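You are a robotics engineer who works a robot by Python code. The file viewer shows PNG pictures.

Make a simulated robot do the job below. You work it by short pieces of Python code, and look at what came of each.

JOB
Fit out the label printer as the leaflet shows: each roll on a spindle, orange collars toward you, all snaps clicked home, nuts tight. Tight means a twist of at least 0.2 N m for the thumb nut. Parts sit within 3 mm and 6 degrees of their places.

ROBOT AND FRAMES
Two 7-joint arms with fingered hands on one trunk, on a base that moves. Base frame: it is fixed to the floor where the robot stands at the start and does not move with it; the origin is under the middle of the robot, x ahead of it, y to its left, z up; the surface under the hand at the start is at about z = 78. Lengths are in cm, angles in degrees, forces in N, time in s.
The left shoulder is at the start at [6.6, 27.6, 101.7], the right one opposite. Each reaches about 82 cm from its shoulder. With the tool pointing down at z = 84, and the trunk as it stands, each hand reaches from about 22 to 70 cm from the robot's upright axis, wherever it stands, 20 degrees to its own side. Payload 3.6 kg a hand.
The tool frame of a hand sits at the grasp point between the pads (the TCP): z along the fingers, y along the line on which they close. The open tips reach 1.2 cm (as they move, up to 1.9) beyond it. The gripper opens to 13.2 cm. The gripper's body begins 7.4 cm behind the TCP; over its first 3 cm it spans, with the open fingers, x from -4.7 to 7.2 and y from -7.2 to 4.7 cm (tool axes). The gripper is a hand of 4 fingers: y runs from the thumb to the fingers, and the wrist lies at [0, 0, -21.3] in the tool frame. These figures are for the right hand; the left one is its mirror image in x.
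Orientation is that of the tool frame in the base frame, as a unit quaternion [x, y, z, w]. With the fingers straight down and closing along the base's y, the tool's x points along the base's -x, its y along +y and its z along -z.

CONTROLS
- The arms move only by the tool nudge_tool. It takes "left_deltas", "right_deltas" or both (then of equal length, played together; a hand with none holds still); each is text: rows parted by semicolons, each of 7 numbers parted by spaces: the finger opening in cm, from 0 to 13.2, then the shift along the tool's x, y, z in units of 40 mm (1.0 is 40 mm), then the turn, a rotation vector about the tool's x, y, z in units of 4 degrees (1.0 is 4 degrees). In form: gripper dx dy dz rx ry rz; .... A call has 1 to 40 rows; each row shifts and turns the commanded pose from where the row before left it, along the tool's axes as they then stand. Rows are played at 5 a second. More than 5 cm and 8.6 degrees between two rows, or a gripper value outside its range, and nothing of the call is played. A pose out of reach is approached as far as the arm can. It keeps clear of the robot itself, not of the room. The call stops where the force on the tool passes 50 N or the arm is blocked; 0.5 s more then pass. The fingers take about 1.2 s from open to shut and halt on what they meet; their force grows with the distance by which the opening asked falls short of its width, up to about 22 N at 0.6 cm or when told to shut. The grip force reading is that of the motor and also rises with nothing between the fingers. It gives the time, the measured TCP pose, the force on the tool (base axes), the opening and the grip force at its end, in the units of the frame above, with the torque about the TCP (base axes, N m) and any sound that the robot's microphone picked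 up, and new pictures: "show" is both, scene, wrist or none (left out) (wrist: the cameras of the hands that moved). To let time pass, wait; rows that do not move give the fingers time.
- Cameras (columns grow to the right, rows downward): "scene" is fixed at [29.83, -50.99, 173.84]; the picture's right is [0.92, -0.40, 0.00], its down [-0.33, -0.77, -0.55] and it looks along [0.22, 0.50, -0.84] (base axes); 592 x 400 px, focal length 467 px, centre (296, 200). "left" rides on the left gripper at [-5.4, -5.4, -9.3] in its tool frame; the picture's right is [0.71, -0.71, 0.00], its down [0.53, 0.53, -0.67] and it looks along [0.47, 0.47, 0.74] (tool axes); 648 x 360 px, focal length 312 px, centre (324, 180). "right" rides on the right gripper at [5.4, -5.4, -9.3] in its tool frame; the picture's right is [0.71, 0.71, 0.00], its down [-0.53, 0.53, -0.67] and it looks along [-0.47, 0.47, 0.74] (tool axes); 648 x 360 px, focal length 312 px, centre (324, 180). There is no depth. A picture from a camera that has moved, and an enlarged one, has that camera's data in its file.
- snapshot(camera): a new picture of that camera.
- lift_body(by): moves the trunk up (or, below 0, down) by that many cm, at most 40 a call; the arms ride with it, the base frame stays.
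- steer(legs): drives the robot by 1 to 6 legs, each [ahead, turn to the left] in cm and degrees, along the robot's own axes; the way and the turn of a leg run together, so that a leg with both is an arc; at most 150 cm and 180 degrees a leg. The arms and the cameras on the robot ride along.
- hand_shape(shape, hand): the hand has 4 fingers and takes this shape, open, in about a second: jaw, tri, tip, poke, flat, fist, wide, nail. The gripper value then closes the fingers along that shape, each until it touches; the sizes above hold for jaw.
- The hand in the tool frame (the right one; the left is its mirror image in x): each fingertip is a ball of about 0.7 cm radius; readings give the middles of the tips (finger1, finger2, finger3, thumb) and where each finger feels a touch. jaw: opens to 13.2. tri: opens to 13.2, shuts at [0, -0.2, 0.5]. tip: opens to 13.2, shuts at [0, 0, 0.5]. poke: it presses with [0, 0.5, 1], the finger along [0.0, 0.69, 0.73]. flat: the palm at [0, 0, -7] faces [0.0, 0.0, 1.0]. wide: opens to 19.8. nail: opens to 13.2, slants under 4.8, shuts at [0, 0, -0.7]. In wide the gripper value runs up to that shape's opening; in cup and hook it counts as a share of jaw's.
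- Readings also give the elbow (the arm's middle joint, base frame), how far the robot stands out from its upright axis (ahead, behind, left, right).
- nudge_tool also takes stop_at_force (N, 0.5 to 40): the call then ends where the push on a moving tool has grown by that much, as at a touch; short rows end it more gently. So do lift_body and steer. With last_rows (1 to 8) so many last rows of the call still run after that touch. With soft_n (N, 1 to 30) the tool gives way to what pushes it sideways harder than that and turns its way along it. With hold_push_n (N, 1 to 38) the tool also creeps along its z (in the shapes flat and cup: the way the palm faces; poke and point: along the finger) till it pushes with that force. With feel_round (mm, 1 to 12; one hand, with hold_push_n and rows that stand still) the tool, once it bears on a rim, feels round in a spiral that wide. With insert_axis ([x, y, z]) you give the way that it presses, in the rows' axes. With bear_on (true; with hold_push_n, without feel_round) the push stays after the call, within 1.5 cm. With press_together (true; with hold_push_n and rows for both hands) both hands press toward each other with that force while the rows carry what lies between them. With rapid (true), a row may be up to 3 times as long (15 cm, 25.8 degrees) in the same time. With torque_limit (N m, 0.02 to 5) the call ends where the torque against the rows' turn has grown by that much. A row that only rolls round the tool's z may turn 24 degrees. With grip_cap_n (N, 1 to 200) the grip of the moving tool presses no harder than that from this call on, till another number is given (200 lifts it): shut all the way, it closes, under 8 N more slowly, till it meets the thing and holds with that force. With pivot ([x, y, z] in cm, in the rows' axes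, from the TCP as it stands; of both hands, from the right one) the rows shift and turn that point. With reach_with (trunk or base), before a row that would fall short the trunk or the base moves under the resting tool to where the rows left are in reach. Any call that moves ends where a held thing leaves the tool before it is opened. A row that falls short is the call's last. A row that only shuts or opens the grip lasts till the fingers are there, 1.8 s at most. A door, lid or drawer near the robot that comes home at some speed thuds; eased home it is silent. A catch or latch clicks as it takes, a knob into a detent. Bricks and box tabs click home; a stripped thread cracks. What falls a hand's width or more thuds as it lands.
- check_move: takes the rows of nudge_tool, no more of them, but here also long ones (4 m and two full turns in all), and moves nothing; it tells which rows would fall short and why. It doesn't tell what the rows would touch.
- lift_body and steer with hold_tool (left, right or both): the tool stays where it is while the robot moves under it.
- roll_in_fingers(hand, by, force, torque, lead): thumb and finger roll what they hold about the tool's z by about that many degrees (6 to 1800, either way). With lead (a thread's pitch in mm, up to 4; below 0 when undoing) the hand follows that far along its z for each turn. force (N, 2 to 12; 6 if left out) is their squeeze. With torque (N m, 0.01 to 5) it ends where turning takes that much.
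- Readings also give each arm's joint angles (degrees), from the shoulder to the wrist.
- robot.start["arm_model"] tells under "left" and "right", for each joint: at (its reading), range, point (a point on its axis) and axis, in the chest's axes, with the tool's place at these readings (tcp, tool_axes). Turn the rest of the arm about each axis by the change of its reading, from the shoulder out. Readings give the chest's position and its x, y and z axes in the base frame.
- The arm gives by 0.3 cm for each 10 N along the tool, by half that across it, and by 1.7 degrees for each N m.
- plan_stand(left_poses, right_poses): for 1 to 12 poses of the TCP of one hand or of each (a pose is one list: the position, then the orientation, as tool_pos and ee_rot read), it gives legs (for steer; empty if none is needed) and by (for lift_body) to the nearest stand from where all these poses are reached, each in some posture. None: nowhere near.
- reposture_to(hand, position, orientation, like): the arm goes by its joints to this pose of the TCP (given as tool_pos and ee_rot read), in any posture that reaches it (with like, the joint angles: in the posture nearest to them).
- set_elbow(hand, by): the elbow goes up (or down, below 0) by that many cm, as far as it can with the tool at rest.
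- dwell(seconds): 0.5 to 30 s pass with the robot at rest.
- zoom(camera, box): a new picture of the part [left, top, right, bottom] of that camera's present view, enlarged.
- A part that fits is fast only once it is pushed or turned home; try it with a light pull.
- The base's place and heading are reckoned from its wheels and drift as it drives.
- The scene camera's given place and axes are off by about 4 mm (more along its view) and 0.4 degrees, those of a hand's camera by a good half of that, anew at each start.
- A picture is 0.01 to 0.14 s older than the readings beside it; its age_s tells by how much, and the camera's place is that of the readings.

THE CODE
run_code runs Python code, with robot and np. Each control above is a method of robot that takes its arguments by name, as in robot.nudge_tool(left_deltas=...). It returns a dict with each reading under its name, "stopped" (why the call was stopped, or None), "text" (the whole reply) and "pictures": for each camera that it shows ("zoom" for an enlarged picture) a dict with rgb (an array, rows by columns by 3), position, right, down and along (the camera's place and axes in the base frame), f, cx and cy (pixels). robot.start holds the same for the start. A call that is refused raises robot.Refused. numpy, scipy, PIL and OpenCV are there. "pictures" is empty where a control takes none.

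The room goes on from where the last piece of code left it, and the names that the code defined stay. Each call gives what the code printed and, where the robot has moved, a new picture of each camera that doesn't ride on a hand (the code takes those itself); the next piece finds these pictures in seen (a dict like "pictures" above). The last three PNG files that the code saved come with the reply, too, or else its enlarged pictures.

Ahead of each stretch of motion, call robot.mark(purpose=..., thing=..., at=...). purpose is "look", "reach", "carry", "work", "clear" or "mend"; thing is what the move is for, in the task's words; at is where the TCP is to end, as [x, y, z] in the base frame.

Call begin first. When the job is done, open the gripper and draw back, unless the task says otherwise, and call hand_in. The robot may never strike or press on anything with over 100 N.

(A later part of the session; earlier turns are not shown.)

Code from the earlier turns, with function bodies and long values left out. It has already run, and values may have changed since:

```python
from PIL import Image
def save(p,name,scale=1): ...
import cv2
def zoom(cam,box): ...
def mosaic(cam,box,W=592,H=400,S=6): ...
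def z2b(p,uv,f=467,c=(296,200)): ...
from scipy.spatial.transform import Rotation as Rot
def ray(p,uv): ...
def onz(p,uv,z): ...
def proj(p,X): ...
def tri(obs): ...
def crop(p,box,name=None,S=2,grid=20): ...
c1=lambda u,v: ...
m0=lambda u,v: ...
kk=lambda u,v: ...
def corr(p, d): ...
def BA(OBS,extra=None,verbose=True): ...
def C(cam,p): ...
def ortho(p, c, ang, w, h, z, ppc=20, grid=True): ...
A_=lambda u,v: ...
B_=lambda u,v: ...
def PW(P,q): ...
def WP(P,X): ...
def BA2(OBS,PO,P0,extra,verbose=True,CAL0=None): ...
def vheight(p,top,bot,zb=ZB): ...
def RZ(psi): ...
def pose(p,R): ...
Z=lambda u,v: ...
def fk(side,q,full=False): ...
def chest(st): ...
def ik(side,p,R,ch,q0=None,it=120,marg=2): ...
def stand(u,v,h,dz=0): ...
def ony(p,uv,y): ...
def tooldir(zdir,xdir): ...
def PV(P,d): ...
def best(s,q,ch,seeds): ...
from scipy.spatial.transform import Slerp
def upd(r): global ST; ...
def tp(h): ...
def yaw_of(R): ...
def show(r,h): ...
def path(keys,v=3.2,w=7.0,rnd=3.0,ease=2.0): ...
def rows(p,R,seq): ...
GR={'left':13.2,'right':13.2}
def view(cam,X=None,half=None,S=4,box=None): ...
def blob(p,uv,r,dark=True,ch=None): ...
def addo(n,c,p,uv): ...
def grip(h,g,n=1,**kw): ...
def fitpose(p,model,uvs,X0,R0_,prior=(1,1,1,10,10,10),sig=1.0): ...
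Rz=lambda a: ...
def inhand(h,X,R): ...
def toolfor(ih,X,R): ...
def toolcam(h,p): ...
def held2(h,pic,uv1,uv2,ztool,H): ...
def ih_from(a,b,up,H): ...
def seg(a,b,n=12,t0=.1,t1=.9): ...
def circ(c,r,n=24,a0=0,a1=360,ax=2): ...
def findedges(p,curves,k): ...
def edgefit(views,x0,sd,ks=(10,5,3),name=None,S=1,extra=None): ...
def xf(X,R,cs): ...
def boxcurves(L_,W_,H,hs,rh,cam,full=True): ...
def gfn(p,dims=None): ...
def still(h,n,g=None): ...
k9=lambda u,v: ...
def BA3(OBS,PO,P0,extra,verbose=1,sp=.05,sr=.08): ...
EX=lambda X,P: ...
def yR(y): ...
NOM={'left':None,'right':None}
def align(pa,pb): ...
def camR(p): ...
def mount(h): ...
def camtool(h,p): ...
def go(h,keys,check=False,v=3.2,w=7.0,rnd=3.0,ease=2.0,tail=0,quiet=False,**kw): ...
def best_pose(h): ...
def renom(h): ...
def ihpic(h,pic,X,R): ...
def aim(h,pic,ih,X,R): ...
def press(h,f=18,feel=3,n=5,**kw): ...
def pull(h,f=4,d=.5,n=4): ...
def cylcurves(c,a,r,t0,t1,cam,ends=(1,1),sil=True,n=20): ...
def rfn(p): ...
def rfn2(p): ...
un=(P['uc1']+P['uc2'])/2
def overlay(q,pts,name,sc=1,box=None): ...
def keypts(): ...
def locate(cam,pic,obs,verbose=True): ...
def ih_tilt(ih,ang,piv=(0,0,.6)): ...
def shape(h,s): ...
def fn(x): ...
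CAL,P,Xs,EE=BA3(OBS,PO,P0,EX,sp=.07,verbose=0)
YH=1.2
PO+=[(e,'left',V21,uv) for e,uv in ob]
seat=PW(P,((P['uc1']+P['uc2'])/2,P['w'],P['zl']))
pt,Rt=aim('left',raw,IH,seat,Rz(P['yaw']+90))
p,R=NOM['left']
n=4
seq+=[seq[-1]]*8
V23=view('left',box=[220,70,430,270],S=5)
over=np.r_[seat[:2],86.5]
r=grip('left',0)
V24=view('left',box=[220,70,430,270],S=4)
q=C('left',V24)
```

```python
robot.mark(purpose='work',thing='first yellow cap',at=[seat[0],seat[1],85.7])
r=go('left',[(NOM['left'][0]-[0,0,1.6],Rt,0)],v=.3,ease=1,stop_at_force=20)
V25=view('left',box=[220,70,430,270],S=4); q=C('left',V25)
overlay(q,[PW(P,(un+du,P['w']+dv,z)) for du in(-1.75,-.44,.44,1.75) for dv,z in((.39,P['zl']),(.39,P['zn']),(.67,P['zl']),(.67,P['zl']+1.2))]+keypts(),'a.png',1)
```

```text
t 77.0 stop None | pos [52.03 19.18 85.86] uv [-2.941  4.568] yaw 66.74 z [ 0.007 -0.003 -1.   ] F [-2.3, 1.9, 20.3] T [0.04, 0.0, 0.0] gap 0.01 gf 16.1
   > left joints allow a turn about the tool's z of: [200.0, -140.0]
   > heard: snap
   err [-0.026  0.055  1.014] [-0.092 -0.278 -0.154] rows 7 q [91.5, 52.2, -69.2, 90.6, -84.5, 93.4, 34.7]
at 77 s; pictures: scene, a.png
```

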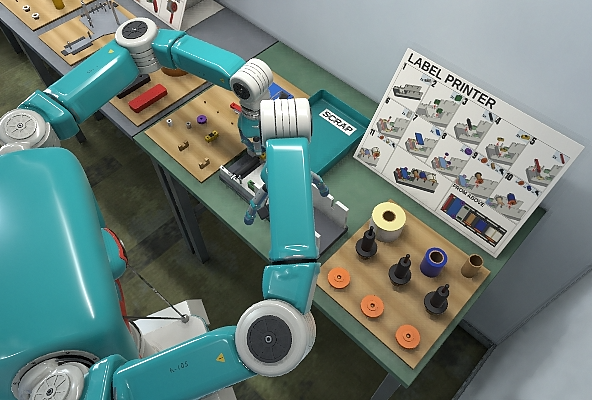

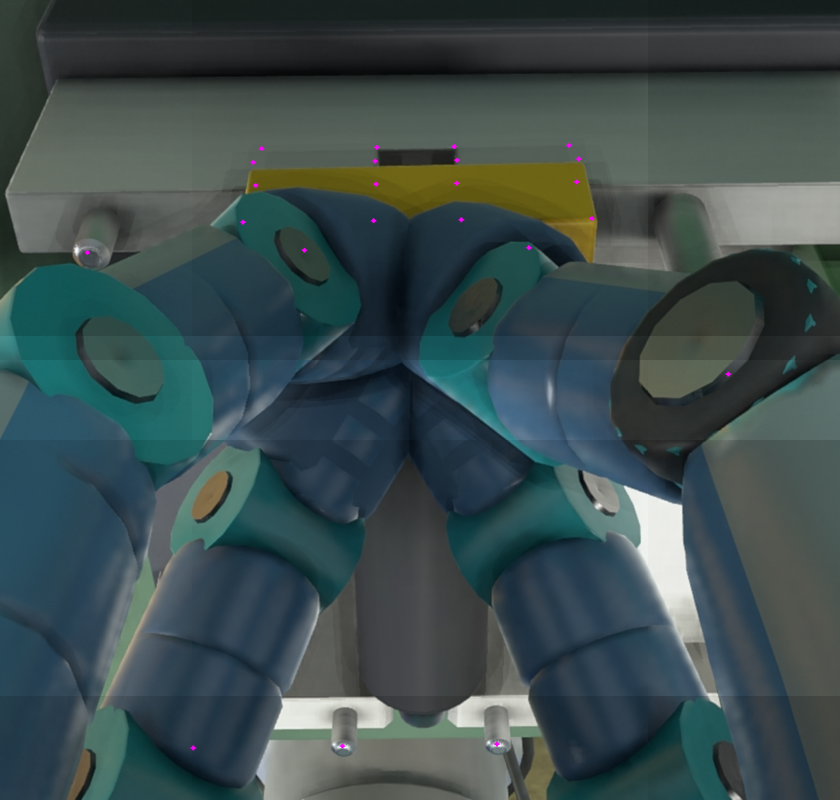

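```python
NOM['left']=(NOM['left'][0]-[0,0,1.0],NOM['left'][1]); p,R=NOM['left']
y1=(Xs['y1a']+Xs['y1b'])/2; d=Xs['y1a']-Xs['y1b']; ya=np.degrees(np.arctan2(d[1],d[0])); print(y1,ya)
robot.mark(purpose='reach',thing='second yellow cap',at=y1.tolist())
r=go('left',[(p+[0,0,3.5],R,0.5),([47,26,88.5],RZ(20),3.5),([y1[0],y1[1],86],RZ(ya-45),4.6),([y1[0],y1[1],83.3],RZ(ya-45),4.6)])
V26=view('left',box=[200,40,450,260],S=4); q=C('left',V26); overlay(q,[Xs['y1a'],Xs['y1b']],'a.png',.8); print(proj(q,np.array([Xs['y1a'],Xs['y1b']])))
z=view('scene',PW(P,(-3,0,83)),(49,33),S=6); save(z,'b.png',1.5)
zq=C('scene',z)
def fn(x):
    X=PW(P,(x[0],x[1],x[2])); a=PV(P,(0,1,0))
    return cylcurves(X,a,.97,-3.56,3.56,zq['position'],ends=(1,0))
x,sd,m,fr=edgefit([(zq,fn)],[un,-.15,82.76],[.1,.3,.02],ks=(9,6,3)); print('roller',x,m,fr)
```

```text
[43.501 33.045 80.172] 20.00884947980073
t 81.0 stop None | pos [43.44 33.05 83.3 ] uv [-19.012   1.756] yaw -24.96 z [-0.007  0.004 -1.   ] F [0.4, -0.9, 0.6] T [0.02, 0.02, -0.04] gap 4.53 gf 0.0
   > left joints allow a turn about the tool's z of: [110.0, -230.0]
   err [-0.007  0.03   0.087] [0.226 0.363 0.054] rows 18 q [76.7, 79.7, -62.3, 114.2, -83.4, 89.9, -62.8]
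[[387.244 310.997]
 [596.485 310.207]]
roller [-2.875 -0.264 82.76 ] 0.31963608449227826 0.675
at 81 s; pictures: scene, a.png, b.png
```

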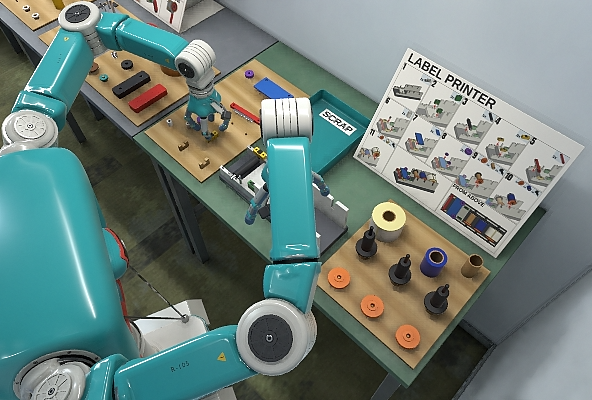

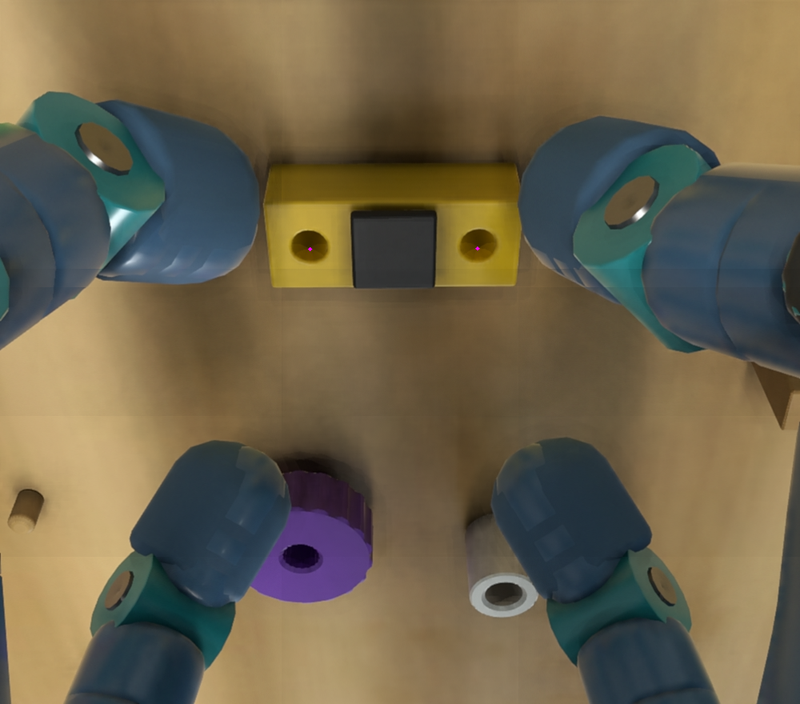

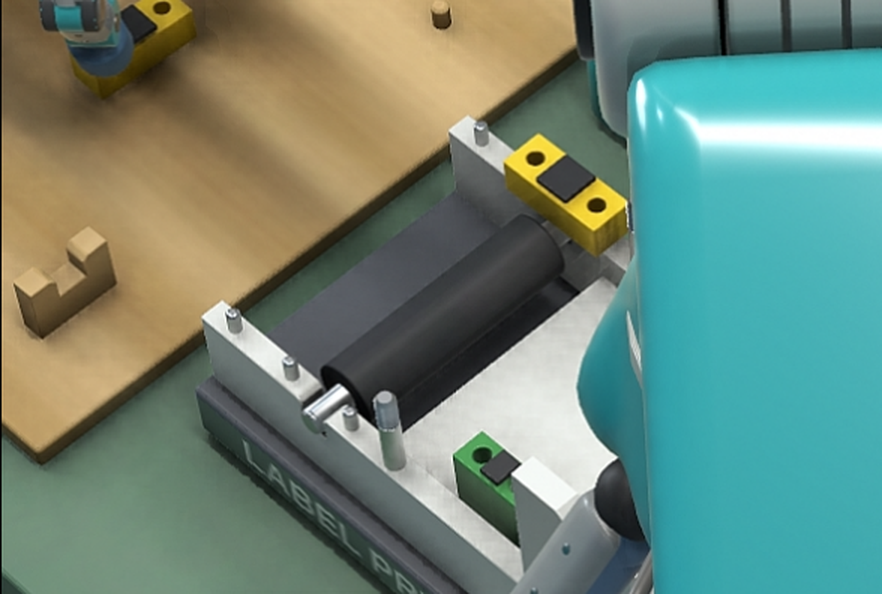

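```python
print(proj(zq,np.array(keypts())).round(1).tolist())
a=crop(zq,[170,215,290,315],None,8,grid=10)
pts=np.concatenate([circ((0,0,0),.39,24,ax=1)+(un,v,82.75) for v in(-4.92,)]+[circ((0,0,0),.97,36,ax=1)+(un,-3.56,82.75)]+[np.array([(P['uc1'],-P['w'],P['zpin']),(P['uc2'],-P['w'],P['zpin']),(un-.44,-4.94,P['zn']),(un+.44,-4.94,P['zn'])])])
for u in proj(zq,PW(P,pts)): cv2.circle(a,(int((u[0]-170+.5)*8),int((u[1]-215+.5)*8)),2,(255,0,255),-1)
Image.fromarray(a).save('a.png')
```

```text
[[154.7, 208.5], [319.5, 83.7], [192.9, 240.4], [357.8, 113.6], [233.0, 274.0], [398.0, 145.1], [256.4, 265.3], [424.2, 133.9]]
at 81 s; pictures: a.png
```

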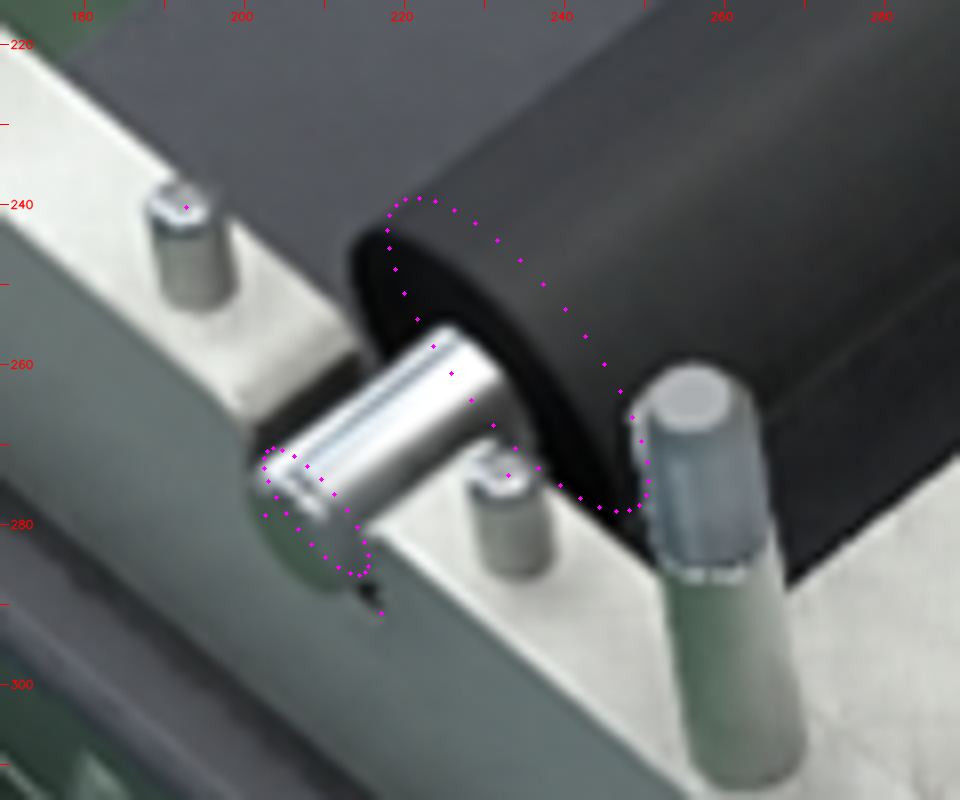

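```python
ha,hb=blob(V26,(387,308),35),blob(V26,(598,307),35); print(ha,hb)
q,raw=locate('left',V26,[(Xs['y1a'],ha),(Xs['y1b'],hb),(Xs['nut1'],(377,694)),(Xs['sp1'],(628,742))])
tcur=camtool('left',raw)[0]; off=NOM['left'][0]-tcur; print(off)
g=np.r_[y1[:2],80.36]+.7*off
r=go('left',[(g,RZ(ya-45),4.2)],v=1.3)
V27=view('left',box=[200,80,450,260],S=4)
r=grip('left',0,1,grip_cap_n=12)
V28=view('left',box=[200,80,450,260],S=4); Image.fromarray(np.hstack([V27['rgb'][150:450,250:750],V28['rgb'][150:450,250:750]])).resize((2000,600),Image.BICUBIC).save('a.png')
```

```text
(np.float64(386.6799163179916), np.float64(307.48047419804743)) (np.float64(597.4218077474892), np.float64(305.80918220946916))
picture shift [-0.016  0.046 -0.004] [-0.01   0.001 -0.016] res [ 0.3 -0.2 -0.4  0.5 -0.2  0.5  0.3 -0.8]
[-0.035 -0.086 -0.119]
t 82.3 stop None | pos [43.5  32.96 80.16] uv [-18.906   1.779] yaw -24.96 z [-0.007  0.004 -1.   ] F [0.5, 0.2, -0.1] T [0.0, -0.01, 0.0] gap 4.31 gf 0.0
   > left joints allow a turn about the tool's z of: [110.0, -230.0]
   err [ 0.032  0.015 -0.055] [0.164 0.309 0.054] rows 5 q [73.5, 78.5, -63.7, 114.6, -86.8, 86.8, -62.3]
t 83.6 stop None | pos [43.53 32.98 80.21] uv [-18.913   1.814] yaw -24.96 z [-0.007  0.006 -1.   ] F [0.4, -0.5, 0.1] T [-0.04, 0.02, -0.02] gap 1.91 gf 11.6
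   > left_mean force: [0.21, -0.01, 0.04]
   > left_touch: [[-1.29, 0.29, 0.45], [-0.31, 1.34, 0.43], [1.28, -0.31, 0.5], [0.29, -1.36, 0.5]]
   > right_mean force: [0.03, 0.23, 0.16]
   > left joints allow a turn about the tool's z of: [110.0, -230.0]
   tips [[-1.59, -0.01, 0.47], [0.0, 1.63, 0.5], [1.58, -0.05, 0.51], [0.01, -1.67, 0.44]]
at 84 s; pictures: scene, a.png
```

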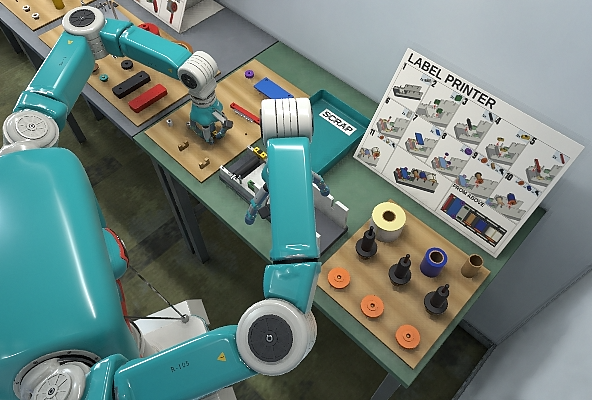

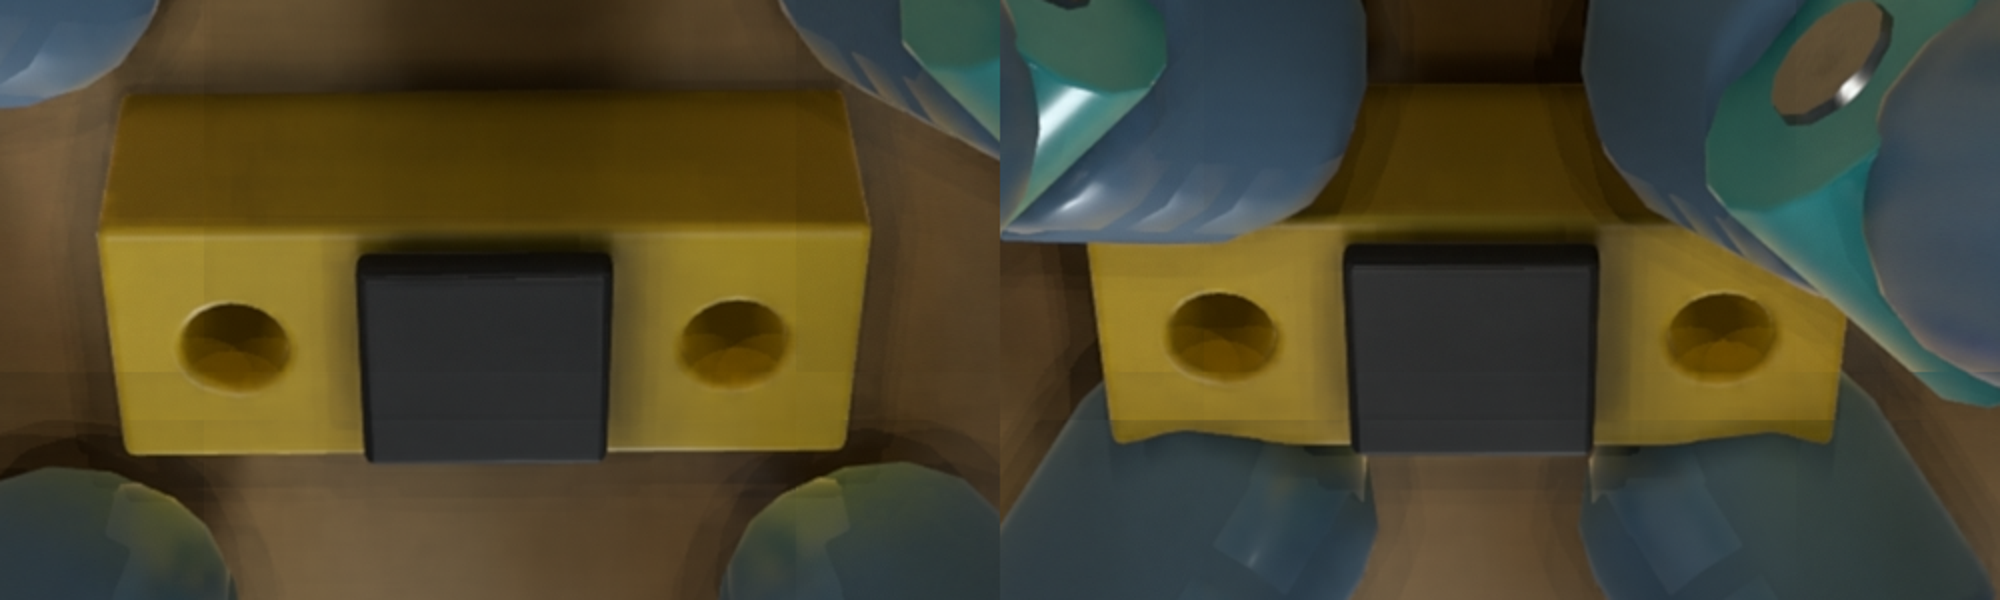

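```python
q,raw=locate('left',V27,[(Xs['y1a'],(250+235/2,150+348/2)),(Xs['y1b'],(250+733/2,150+344/2))])
tg=camtool('left',raw)[0]; print(tg)
def samepose(p,raw):
    qq=dict(p); qq.pop('_g',None); qq.update({k:raw[k] for k in('position','right','down','along')}); return qq
qq=samepose(V28,raw); q=C('left',qq); zt=Xs['y1a'][2]
a,b=onz(q,(250+223/2,150+338/2),zt),onz(q,(250+721/2,150+337.5/2),zt); d=a-b; print(np.linalg.norm(d))
IH=ihpic('left',qq,(a+b)/2-[0,0,YH],Rz(np.degrees(np.arctan2(d[1],d[0])))); print(IH[0])
NOM['left']=((NOM['left'][0]+tg)/2,NOM['left'][1])
seat=PW(P,(un,-P['w'],P['zl'])); pt,Rt=toolfor(IH,seat,Rz(P['yaw']+90)); print(pt,yaw_of(Rt))
p,R=NOM['left']
robot.mark(purpose='carry',thing='second yellow cap',at=pt.tolist())
r=go('left',[(p+[0,0,4],R),([p[0]-.3,p[1]-5,88],RZ(10)),([pt[0]-.3,pt[1]+1.5,89],Rt),([pt[0],pt[1],88.6],Rt)])
V29=view('left',box=[170,0,480,240],S=4); overlay(C('left',V29),keypts(),'a.png'); print(proj(C('left',V29),np.array(keypts())).round(0).tolist())
```

```text
picture shift [0.018 0.041 0.05 ] [-0.019 -0.013  0.013] res [-0.3 -0.4  0.2  0.5]
[43.535 33.086 80.336]
2.3871515492512323
[-0.065 -0.046  1.37 ]
[43.52  15.711 84.507] 67.31655133087237
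t 87.5 stop None | pos [43.36 15.59 88.5 ] uv [-2.835 -4.815] yaw 67.32 z [ 0.003 -0.005 -1.   ] F [0.2, 0.3, -0.8] T [-0.03, 0.05, 0.0] gap 2.03 gf 12.0
   > left_touch: [[-1.33, 0.23, 0.48], [-0.29, 1.29, 0.52], [1.24, -0.39, 0.47], [0.35, -1.21, 0.46]]
   > left joints allow a turn about the tool's z of: [220.0, -120.0]
   err [-0.125 -0.082 -0.071] [-0.059 -0.203  0.011] rows 17 q [93.7, 54.4, -66.3, 109.5, -79.7, 94.8, 53.2]
[[316.0, 401.0], [122.0, -733.0], [506.0, 401.0], [439.0, -730.0], [702.0, 401.0], [765.0, -727.0], [869.0, 497.0], [1080.0, -792.0]]
at 88 s; pictures: scene, a.png
```

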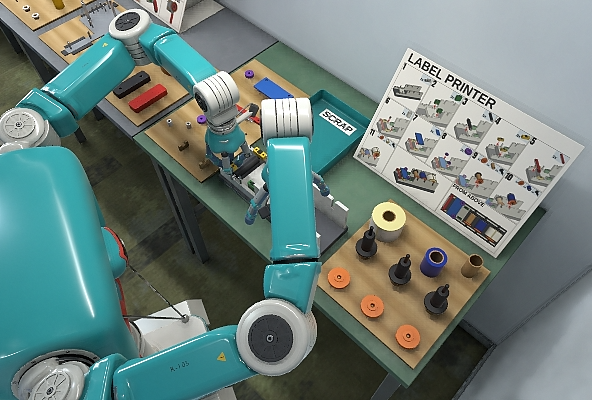

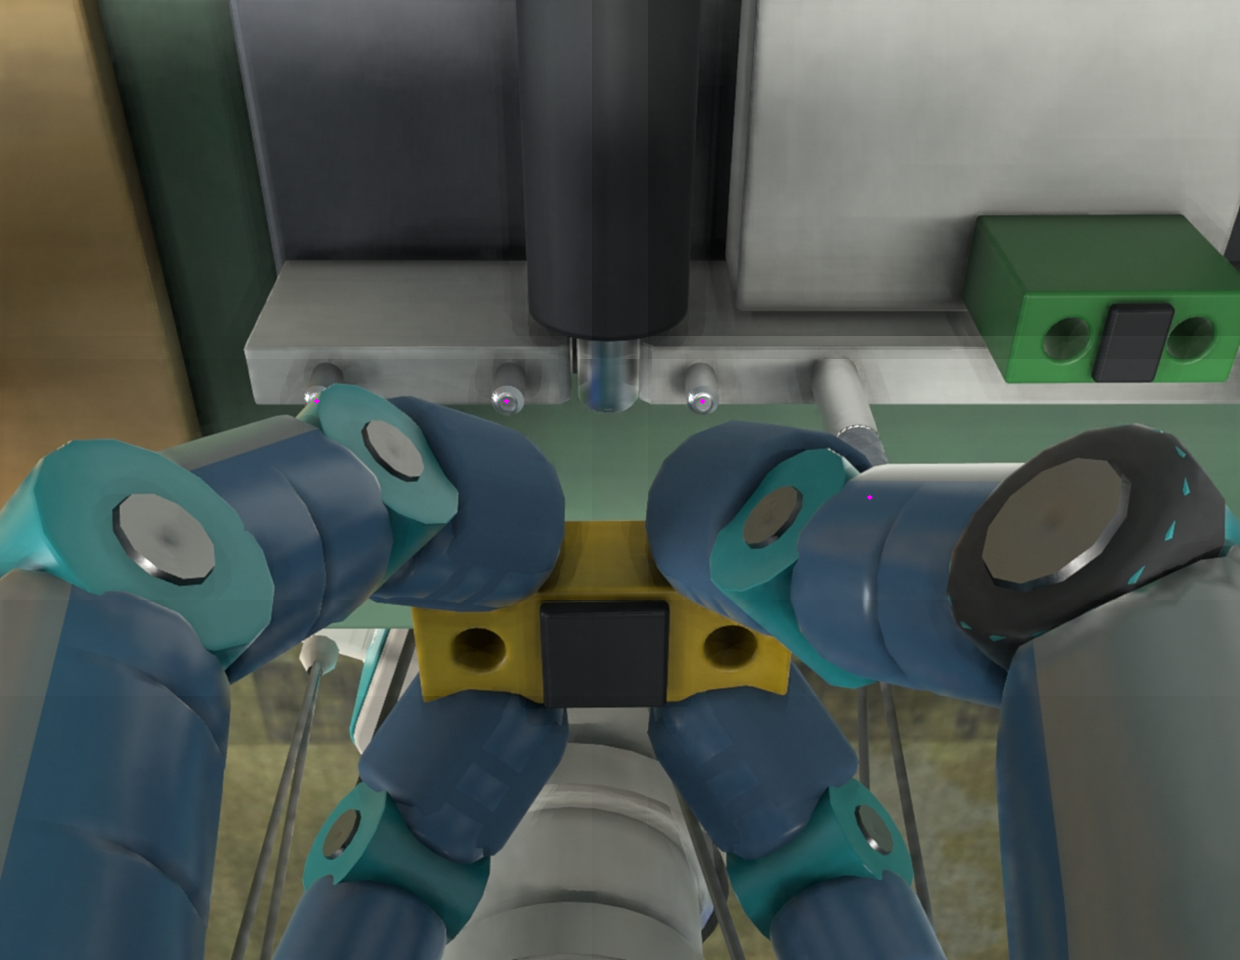

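```python
ob=[('(uc1,-w,zpin)',(508,403)),('(uc2,-w,zpin)',(702,403)),('(ug1,-vg,zp+gH)',(1066,340)),('(ug2,-vg,zp+gH)',(1191,339)),('(u0,-w+t,zl)',(244,347)),('(u0,-w-t,zl)',(256,404))]
q,raw=locate('left',V29,ob); PO+=[(e,'left',V29,uv) for e,uv in ob]
print('roller end',WP(P,onz(q,(608,339.5),83.72)),'axle end',WP(P,onz(q,(608,412),83.13)))
tc,Rc=camtool('left',raw); zt=tc[2]-(IH[0][2]-YH)+.08
a,b=onz(q,(479.5,650),zt),onz(q,(730,646.5),zt); d=a-b; print(np.linalg.norm(d))
IH=ihpic('left',raw,(a+b)/2-[0,0,YH],Rz(np.degrees(np.arctan2(d[1],d[0])))); print(IH[0])
pt,Rt=aim('left',raw,IH,seat+PV(P,(0,-.03,0)),Rz(P['yaw']+90)); print(pt,yaw_of(Rt))
r=go('left',[(pt+[0,0,2.5],Rt),(pt+[0,0,1.0],Rt)],v=1.4)
r=go('left',[(pt+[0,0,-.2],Rt)],v=.25,ease=1,stop_at_force=4); print(NOM['left'][0]-pt)
z=view('scene',PW(P,(-3,-3,83)),(49,33),S=6); save(z,'b.png',1.5)
V30=view('left',box=[220,70,430,270],S=4); save(V30,'a.png')
```

```text
picture shift [0.013 0.017 0.004] [ 0.014 -0.035  0.037] res [-0.4 -0.5  1.1 -0.6  0.5  0.  -0.7  0.8 -0.1 -0.1 -0.2  0.3]
roller end [-2.873 -3.785 83.72 ] axle end [-2.871 -5.053 83.13 ]
2.396712427246819
[-0.038  0.001  1.29 ]
[43.584 15.702 84.445] 66.4232622362411
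t 89.0 stop None | pos [43.67 15.64 85.38] uv [-2.766 -4.509] yaw 66.33 z [-0.002 -0.004 -1.   ] F [-0.4, 1.2, -0.9] T [0.04, -0.01, -0.04] gap 2.02 gf 11.8
   > left_touch: [[-1.37, 0.31, 0.48], [-0.34, 1.3, 0.46], [1.26, -0.24, 0.48], [0.35, -1.25, 0.53]]
   > left joints allow a turn about the tool's z of: [220.0, -120.0]
   err [ 0.105 -0.027 -0.085] [-0.05   0.086 -0.114] rows 5 q [93.3, 54.6, -69.6, 110.3, -81.3, 91.4, 52.1]
t 91.1 stop stopped in row 6 (left hand): the force on the tool changed by as much as was asked; the commanded pose now lies on the row's line, as far along as the tool got | pos [43.53 15.75 84.46] uv [-2.921 -4.598] yaw 66.33 z [-0.002 -0.004 -1.   ] F [0.6, -0.2, 1.6] T [0.0, -0.01, 0.02] gap 2.02 gf 12.0
   > left_touch: [[-1.31, 0.24, 0.53], [-0.23, 1.27, 0.49], [1.28, -0.26, 0.43], [0.3, -1.24, 0.49]]
   > left joints allow a turn about the tool's z of: [220.0, -120.0]
   > stopped in row 6 (left hand): the force on the tool changed by as much as was asked; the commanded pose now lies on the row's line, as far along as the tool got
   err [-0.05   0.004  0.296] [-0.019  0.069 -0.077] rows 6 q [92.4, 54.5, -70.1, 110.7, -82.4, 90.7, 52.3]
[-0.05   0.004  0.096]
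at 91 s; pictures: scene, b.png, a.png
```

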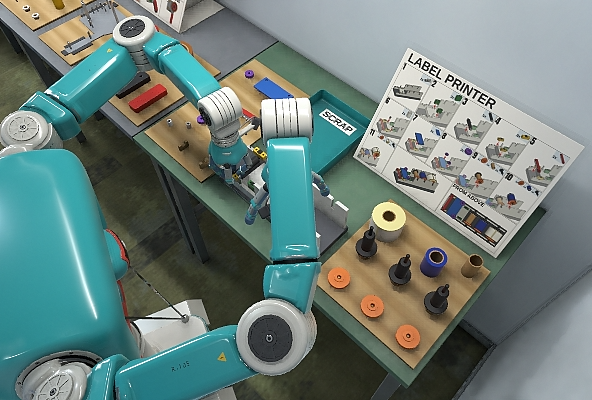

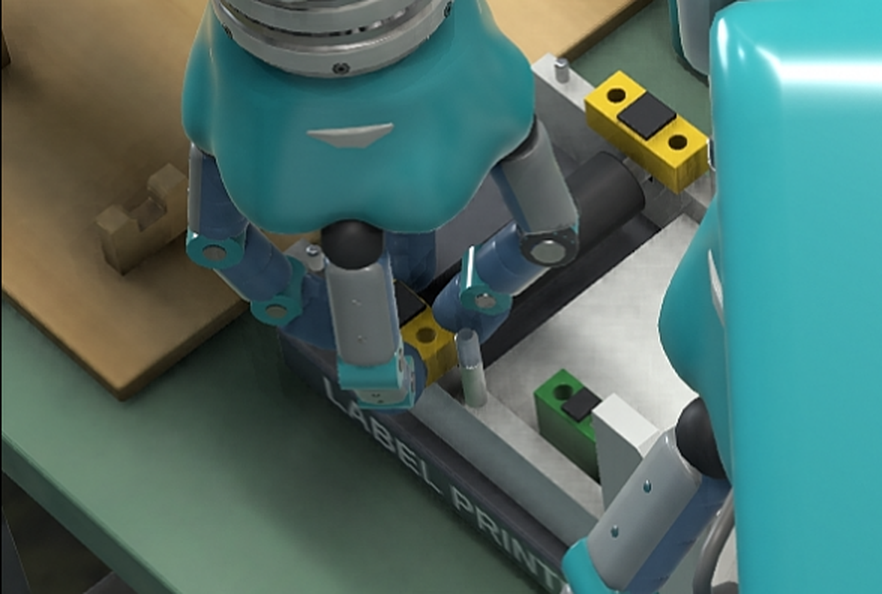

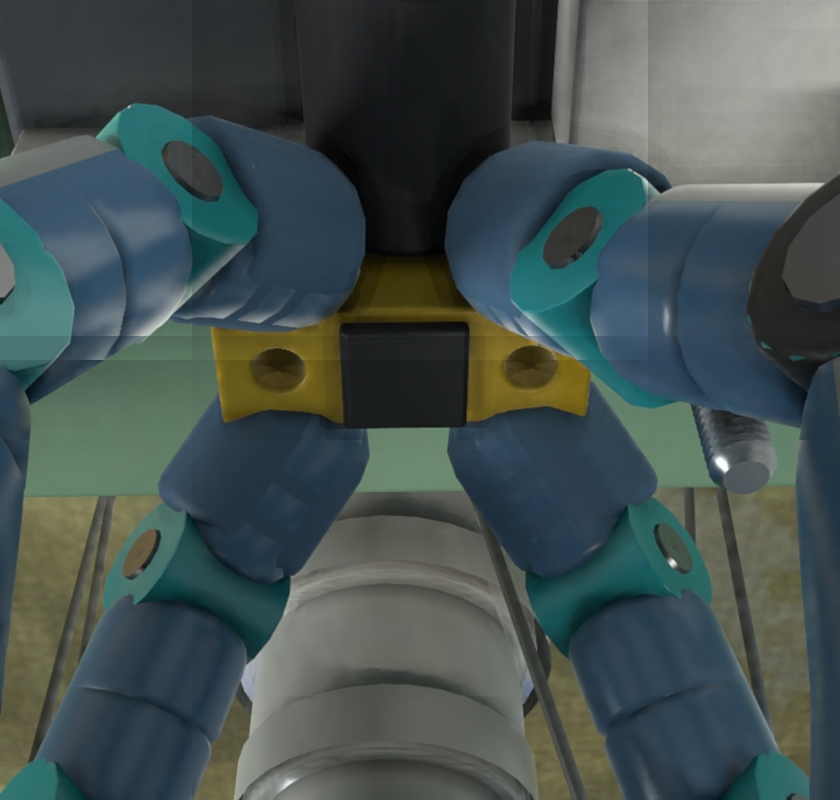

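```python
p,R=NOM['left']
robot.mark(purpose='work',thing='second yellow cap',at=[seat[0],seat[1],85.8])
r=grip('left',3.3,grip_cap_n=16)
over=np.r_[seat[:2],86.5]
r=go('left',[(np.r_[p[:2],86.3],Rt,3.3),(over,Rt,1.5)],v=1.2,quiet=True)
r=grip('left',0)
p,R=NOM['left']
r=go('left',[(p-[0,0,1.6],Rt,0)],v=.3,ease=1,stop_at_force=20)
if not r['stopped']: NOM['left']=(p-[0,0,1.6],Rt)
```

```text
t 92.2 stop None | pos [43.51 15.69 84.33] uv [-2.872 -4.639] yaw 66.33 z [-0.002 -0.004 -1.   ] F [-0.3, 0.5, 0.3] T [0.0, -0.01, -0.01] gap 3.44 gf 0.1
   > left_mean force: [0.08, -0.3, 1.12]
   > right_mean force: [-0.26, 0.19, 0.2]
   > left joints allow a turn about the tool's z of: [220.0, -120.0]
   tips [[-2.25, -0.02, 0.46], [0.01, 2.23, 0.51], [2.28, 0.05, 0.55], [0.02, -2.29, 0.43]]
t 94.8 stop None | pos [43.46 15.67 86.27] uv [-2.872 -4.693] yaw 66.33 z [-0.002 -0.004 -1.   ] F [-0.4, -0.3, -0.6] T [0.0, 0.0, -0.07] gap 0.0 gf 16.1
   > left_mean force: [-0.04, -0.22, 0.09]
   > right_mean force: [0.14, 0.1, -0.08]
   > left joints allow a turn about the tool's z of: [220.0, -120.0]
   tips [[-0.59, 0.0, 0.64], [-0.05, 0.6, 0.63], [0.66, -0.09, 0.58], [-0.04, -0.59, 0.58]]
t 96.8 stop stopped in row 7 (left hand): the force on the tool changed by as much as was asked; the commanded pose now lies on the row's line, as far along as the tool got | pos [43.65 15.68 85.83] uv [-2.811 -4.513] yaw 66.49 z [ 0.001 -0.002 -1.   ] F [0.5, 1.0, 2.4] T [0.04, -0.02, 0.0] gap 0.0 gf 15.9
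   > left joints allow a turn about the tool's z of: [220.0, -120.0]
   > heard: snap
   > stopped in row 7 (left hand): the force on the tool changed by as much as was asked; the commanded pose now lies on the row's line, as far along as the tool got
   err [ 0.107 -0.     1.071] [ 0.065 -0.1    0.042] rows 7 q [93.5, 54.7, -69.1, 110.1, -81.2, 92.0, 52.1]
at 97 s; pictures: scene
```

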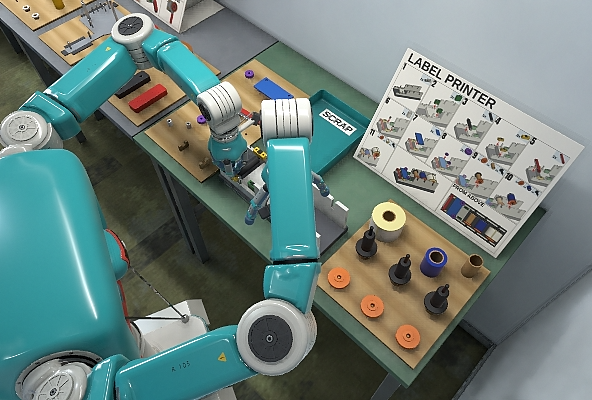

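```python
p,R=NOM['left']
rb=(Xs['reda']+Xs['redb'])/2; d=Xs['reda']-Xs['redb']; ya=np.degrees(np.arctan2(d[1],d[0])); print(rb,ya,np.linalg.norm(d))
robot.mark(purpose='reach',thing='red tear bar',at=rb.tolist())
r=go('left',[(p+[0,0,3],R,0.5),([48,26,89.5],RZ(48),7),([rb[0],rb[1],88],RZ(ya-90),12.4),([rb[0],rb[1],85.5],RZ(ya-90),12.4)])
V31=mosaic('left',[0,0,648,360],648,360,3); overlay(C('left',V31),[Xs['reda'],Xs['redb'],Xs['nut1'],Xs['sp1']],'a.png',.75)
z=view('scene',PW(P,(-3,0,83)),(49,33),S=6); save(z,'b.png',1.5)
```

```text
[54.826 37.23  79.975] 116.95970710416356 9.123610058169602
t 99.7 stop None | pos [54.62 37.25 85.34] uv [-18.75   13.696] yaw 27.07 z [-0.003 -0.003 -1.   ] F [1.1, 0.0, -0.6] T [0.01, -0.04, 0.03] gap 11.78 gf 0.0
   > left joints allow a turn about the tool's z of: [140.0, -200.0]
   err [-0.224  0.089 -0.15 ] [-0.088  0.219  0.109] rows 12 q [83.9, 68.8, -65.2, 81.7, -85.1, 94.9, -31.3]
at 100 s; pictures: scene, a.png, b.png
```

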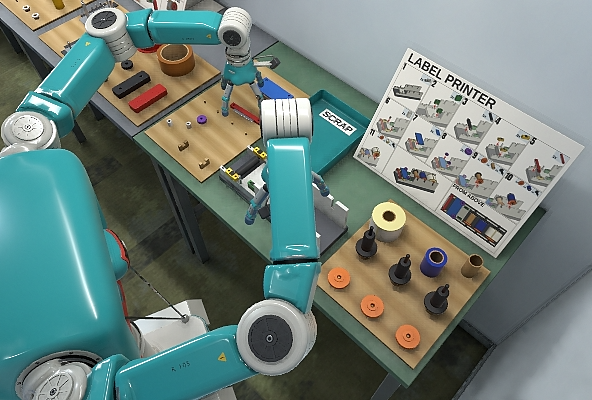

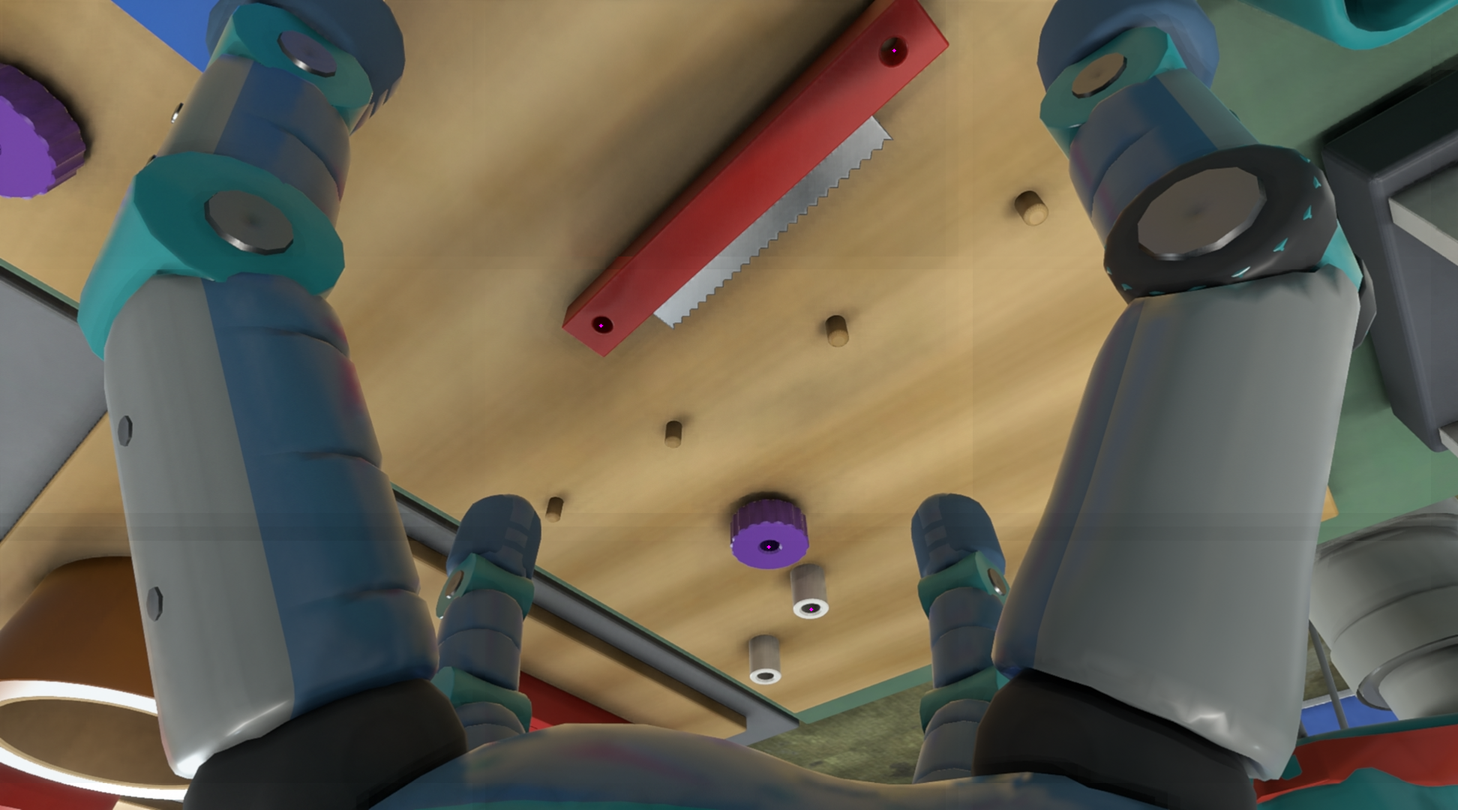

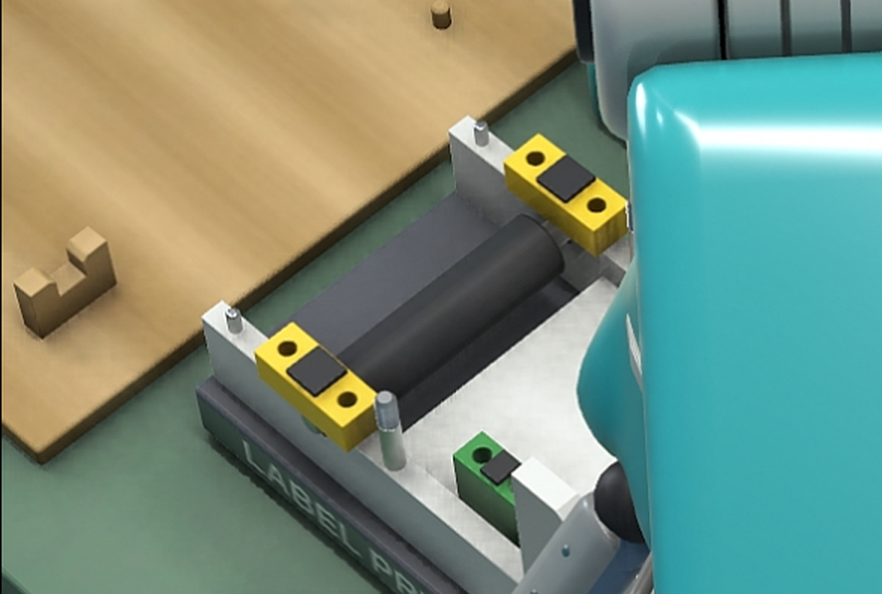

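```python
ob=[(Xs['reda'],blob(V31,k9(601,325),21)),(Xs['redb'],blob(V31,k9(893,51),30)),(Xs['nut1'],k9(769,546)),(Xs['sp1'],k9(811,608)),(Xs['sp2'],k9(765,676))]
q,raw=locate('left',V31,ob)
for n,(X,uv) in zip(['reda','redb','nut1','sp1','sp2'],ob): addo(n,'left',V31,uv)
ax=np.array([np.cos(np.radians(ya)),np.sin(np.radians(ya)),0]); nx=np.array([-ax[1],ax[0],0])
for uv,z in [((563,326),79.97),((604,357),79.97),((949,43),79.97),((892,139),79.4),((673,327),79.4),((1036,215),79.6),((838,338),79.6),((674,441),79.6),((195,68),80.96)]:
    X=onz(q,k9(*uv),z)-rb; print(uv,'along %.2f side %.2f'%(X@ax,X@nx))
tcur=camtool('left',raw)[0]; off=NOM['left'][0]-tcur; print(off)
```

```text
picture shift [0.033 0.    0.058] [ 0.009  0.007 -0.031] res [-0.6  0.6  0.3 -0.2 -0.5 -0.1 -0.2  0.3  1.6 -0.4]
(563, 326) along 5.28 side -0.68
(604, 357) along 5.34 side 0.69
(949, 43) along -5.40 side 0.64
(892, 139) along -3.45 side 1.63
(673, 327) along 3.66 side 1.59
(1036, 215) along -4.78 side 5.37
(838, 338) along 0.72 side 4.87
(674, 441) along 6.68 side 4.35
(195, 68) along 4.57 side -9.17
[ 0.073 -0.104 -0.007]
at 100 s; pictures: none, as the robot has not moved
```

```python
g=np.r_[rb[:2],80.3]+.8*off
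r=go('left',[(g,RZ(ya-90),12.1)],v=1.6)
V32=mosaic('left',[0,0,648,360],648,360,3)
r=grip('left',9.9,2,grip_cap_n=22)
V33=mosaic('left',[0,0,648,360],648,360,3); overlay(C('left',V33),[Xs['reda'],Xs['redb']],'a.png',1,box=[450,100,1650,800]); print(proj(C('left',V33),np.array([Xs['reda'],Xs['redb']]))-[450,100])
```

```text
t 101.2 stop None | pos [54.85 37.14 80.33] uv [-18.562  13.869] yaw 27.07 z [-0.004 -0.001 -1.   ] F [0.0, 0.4, 0.0] T [-0.02, 0.0, -0.01] gap 12.19 gf 0.0
   > left joints allow a turn about the tool's z of: [140.0, -200.0]
   err [0.003 0.047 0.065] [-0.034  0.187  0.153] rows 6 q [79.3, 67.1, -66.5, 81.8, -87.7, 89.6, -31.2]
t 102.5 stop None | pos [54.86 37.1  80.36] uv [-18.521  13.863] yaw 27.18 z [-0.003 -0.003 -1.   ] F [0.7, -0.7, 0.1] T [-0.01, -0.03, 0.05] gap 9.43 gf 11.9
   > left_mean force: [-0.18, -0.53, 0.21]
   > left_touch: [-, [0.05, 5.35, 0.53], [4.87, 0.54, 0.92], [0.02, -5.43, 0.5]]
   > right_mean force: [0.23, 0.1, -0.1]
   > left joints allow a turn about the tool's z of: [140.0, -200.0]
   tips [[-4.61, 0.01, 0.68], [-0.01, 5.82, 0.48], [4.72, -0.03, 0.65], [-0.07, -5.79, 0.47]]
[[308.688 542.524]
 [813.804 141.693]]
at 103 s; pictures: scene, a.png
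```

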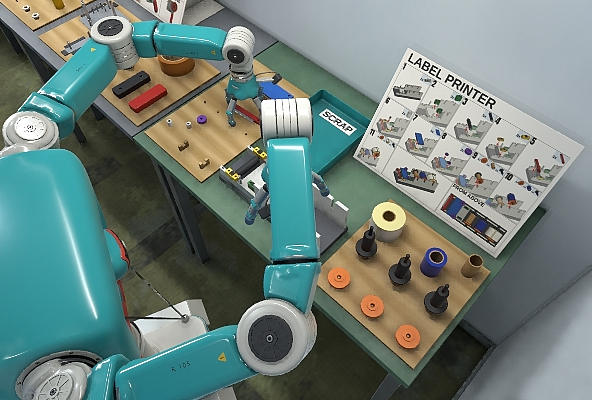

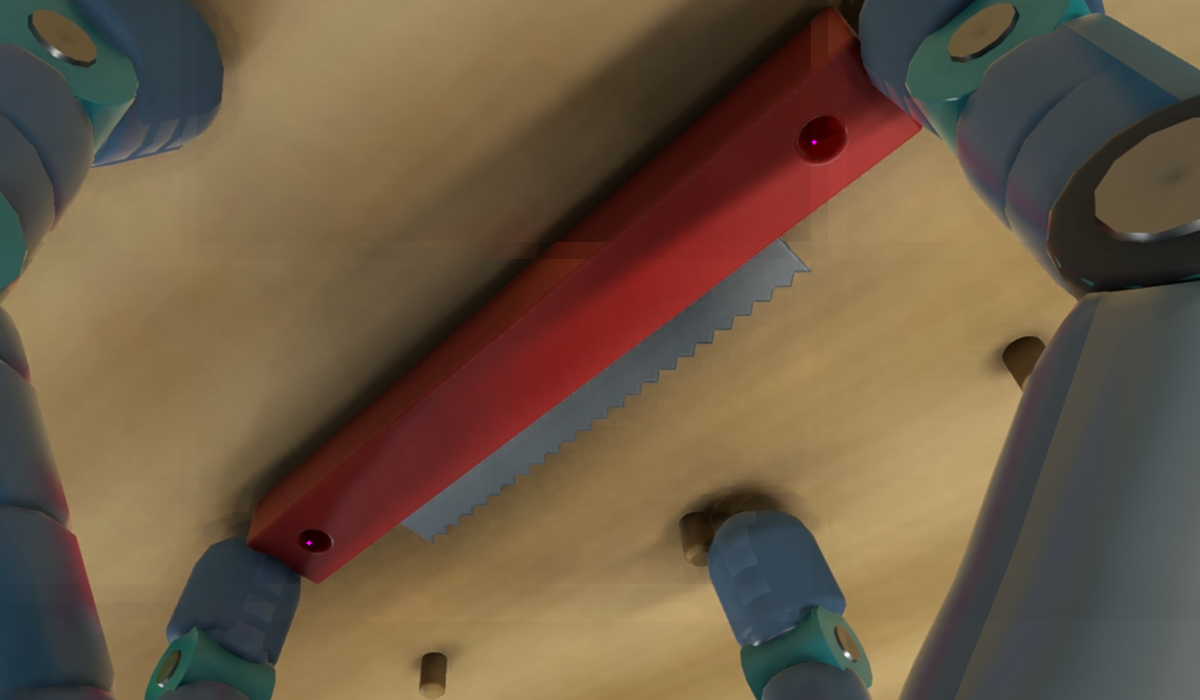

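```python
qb=C('left',V32); ha,hb=blob(V32,proj(qb,Xs['reda']),26),blob(V32,proj(qb,Xs['redb']),38); print(ha,hb)
q,raw=locate('left',V32,[(Xs['reda'],ha),(Xs['redb'],hb)]); tg=camtool('left',raw)[0]; print(tg,NOM['left'][0])
qq=samepose(V33,raw); q=C('left',qq); zt=Xs['reda'][2]
a,b=onz(q,(765.5,641),zt),onz(q,(1271.5,239),zt); d=a-b; print(np.linalg.norm(d)); RH=1.0
IH=ihpic('left',qq,(a+b)/2-[0,0,RH],Rz(np.degrees(np.arctan2(d[1],d[0])))); print(IH[0])
NOM['left']=((NOM['left'][0]+tg)/2,NOM['left'][1])
seat=PW(P,(P['ubar'],0,P['zl'])); pt,Rt=toolfor(IH,seat,Rz(P['yaw'])); print(pt,yaw_of(Rt))
p,R=NOM['left']
robot.mark(purpose='carry',thing='red tear bar',at=pt.tolist())
r=go('left',[(p+[0,0,4],R),([p[0]-2,p[1]-3,88.3],RZ(-5)),([pt[0]-.5,pt[1]+2,88.5],Rt),([pt[0],pt[1],86.8],Rt)])
print(r['left_fingertips'])
V34=mosaic('left',[0,0,648,360],648,360,3); overlay(C('left',V34),keypts(),'a.png',1,box=[450,0,1650,800]); print((proj(C('left',V34),np.array(keypts()))-[450,0]).round(0).tolist())
```

```text
(np.float64(762.1680532445923), np.float64(638.8136439267887)) (np.float64(1266.5484784147204), np.float64(235.92215145081389))
picture shift [-0.017  0.014  0.069] [-0.012 -0.023  0.033] res [-0.5 -0.1  0.3  0.2]
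[54.908 37.267 80.459] [54.886 37.161 80.314]
9.140718047141318
[ 0.156 -0.004  1.486]
[46.557 20.563 84.622] -68.08071099060369
t 106.6 stop None | pos [46.5  20.38 86.62] uv [-6.113 -0.118] yaw -67.89 z [ 0.007  0.007 -1.   ] F [-0.3, -1.1, 0.6] T [0.01, 0.0, -0.01] gap 9.86 gf 0.0
   > left_touch: [-, [0.03, 5.45, 0.51], -, [0.0, -5.3, 0.53]]
   > left joints allow a turn about the tool's z of: [80.0, -260.0]
   err [-0.073 -0.113 -0.227] [ 0.279 -0.377  0.256] rows 18 q [86.2, 57.8, -61.6, 105.7, -84.9, 97.8, -91.1]
[[-5.33, -0.03, 0.59], [0.0, 6.1, 0.54], [5.2, -0.04, 0.64], [-0.07, -5.79, 0.47]]
[[774.0, 171.0], [333.0, 544.0], [657.0, 28.0], [217.0, 469.0], [508.0, -157.0], [78.0, 379.0], [347.0, -316.0], [-114.0, 393.0]]
at 107 s; pictures: scene, a.png
```

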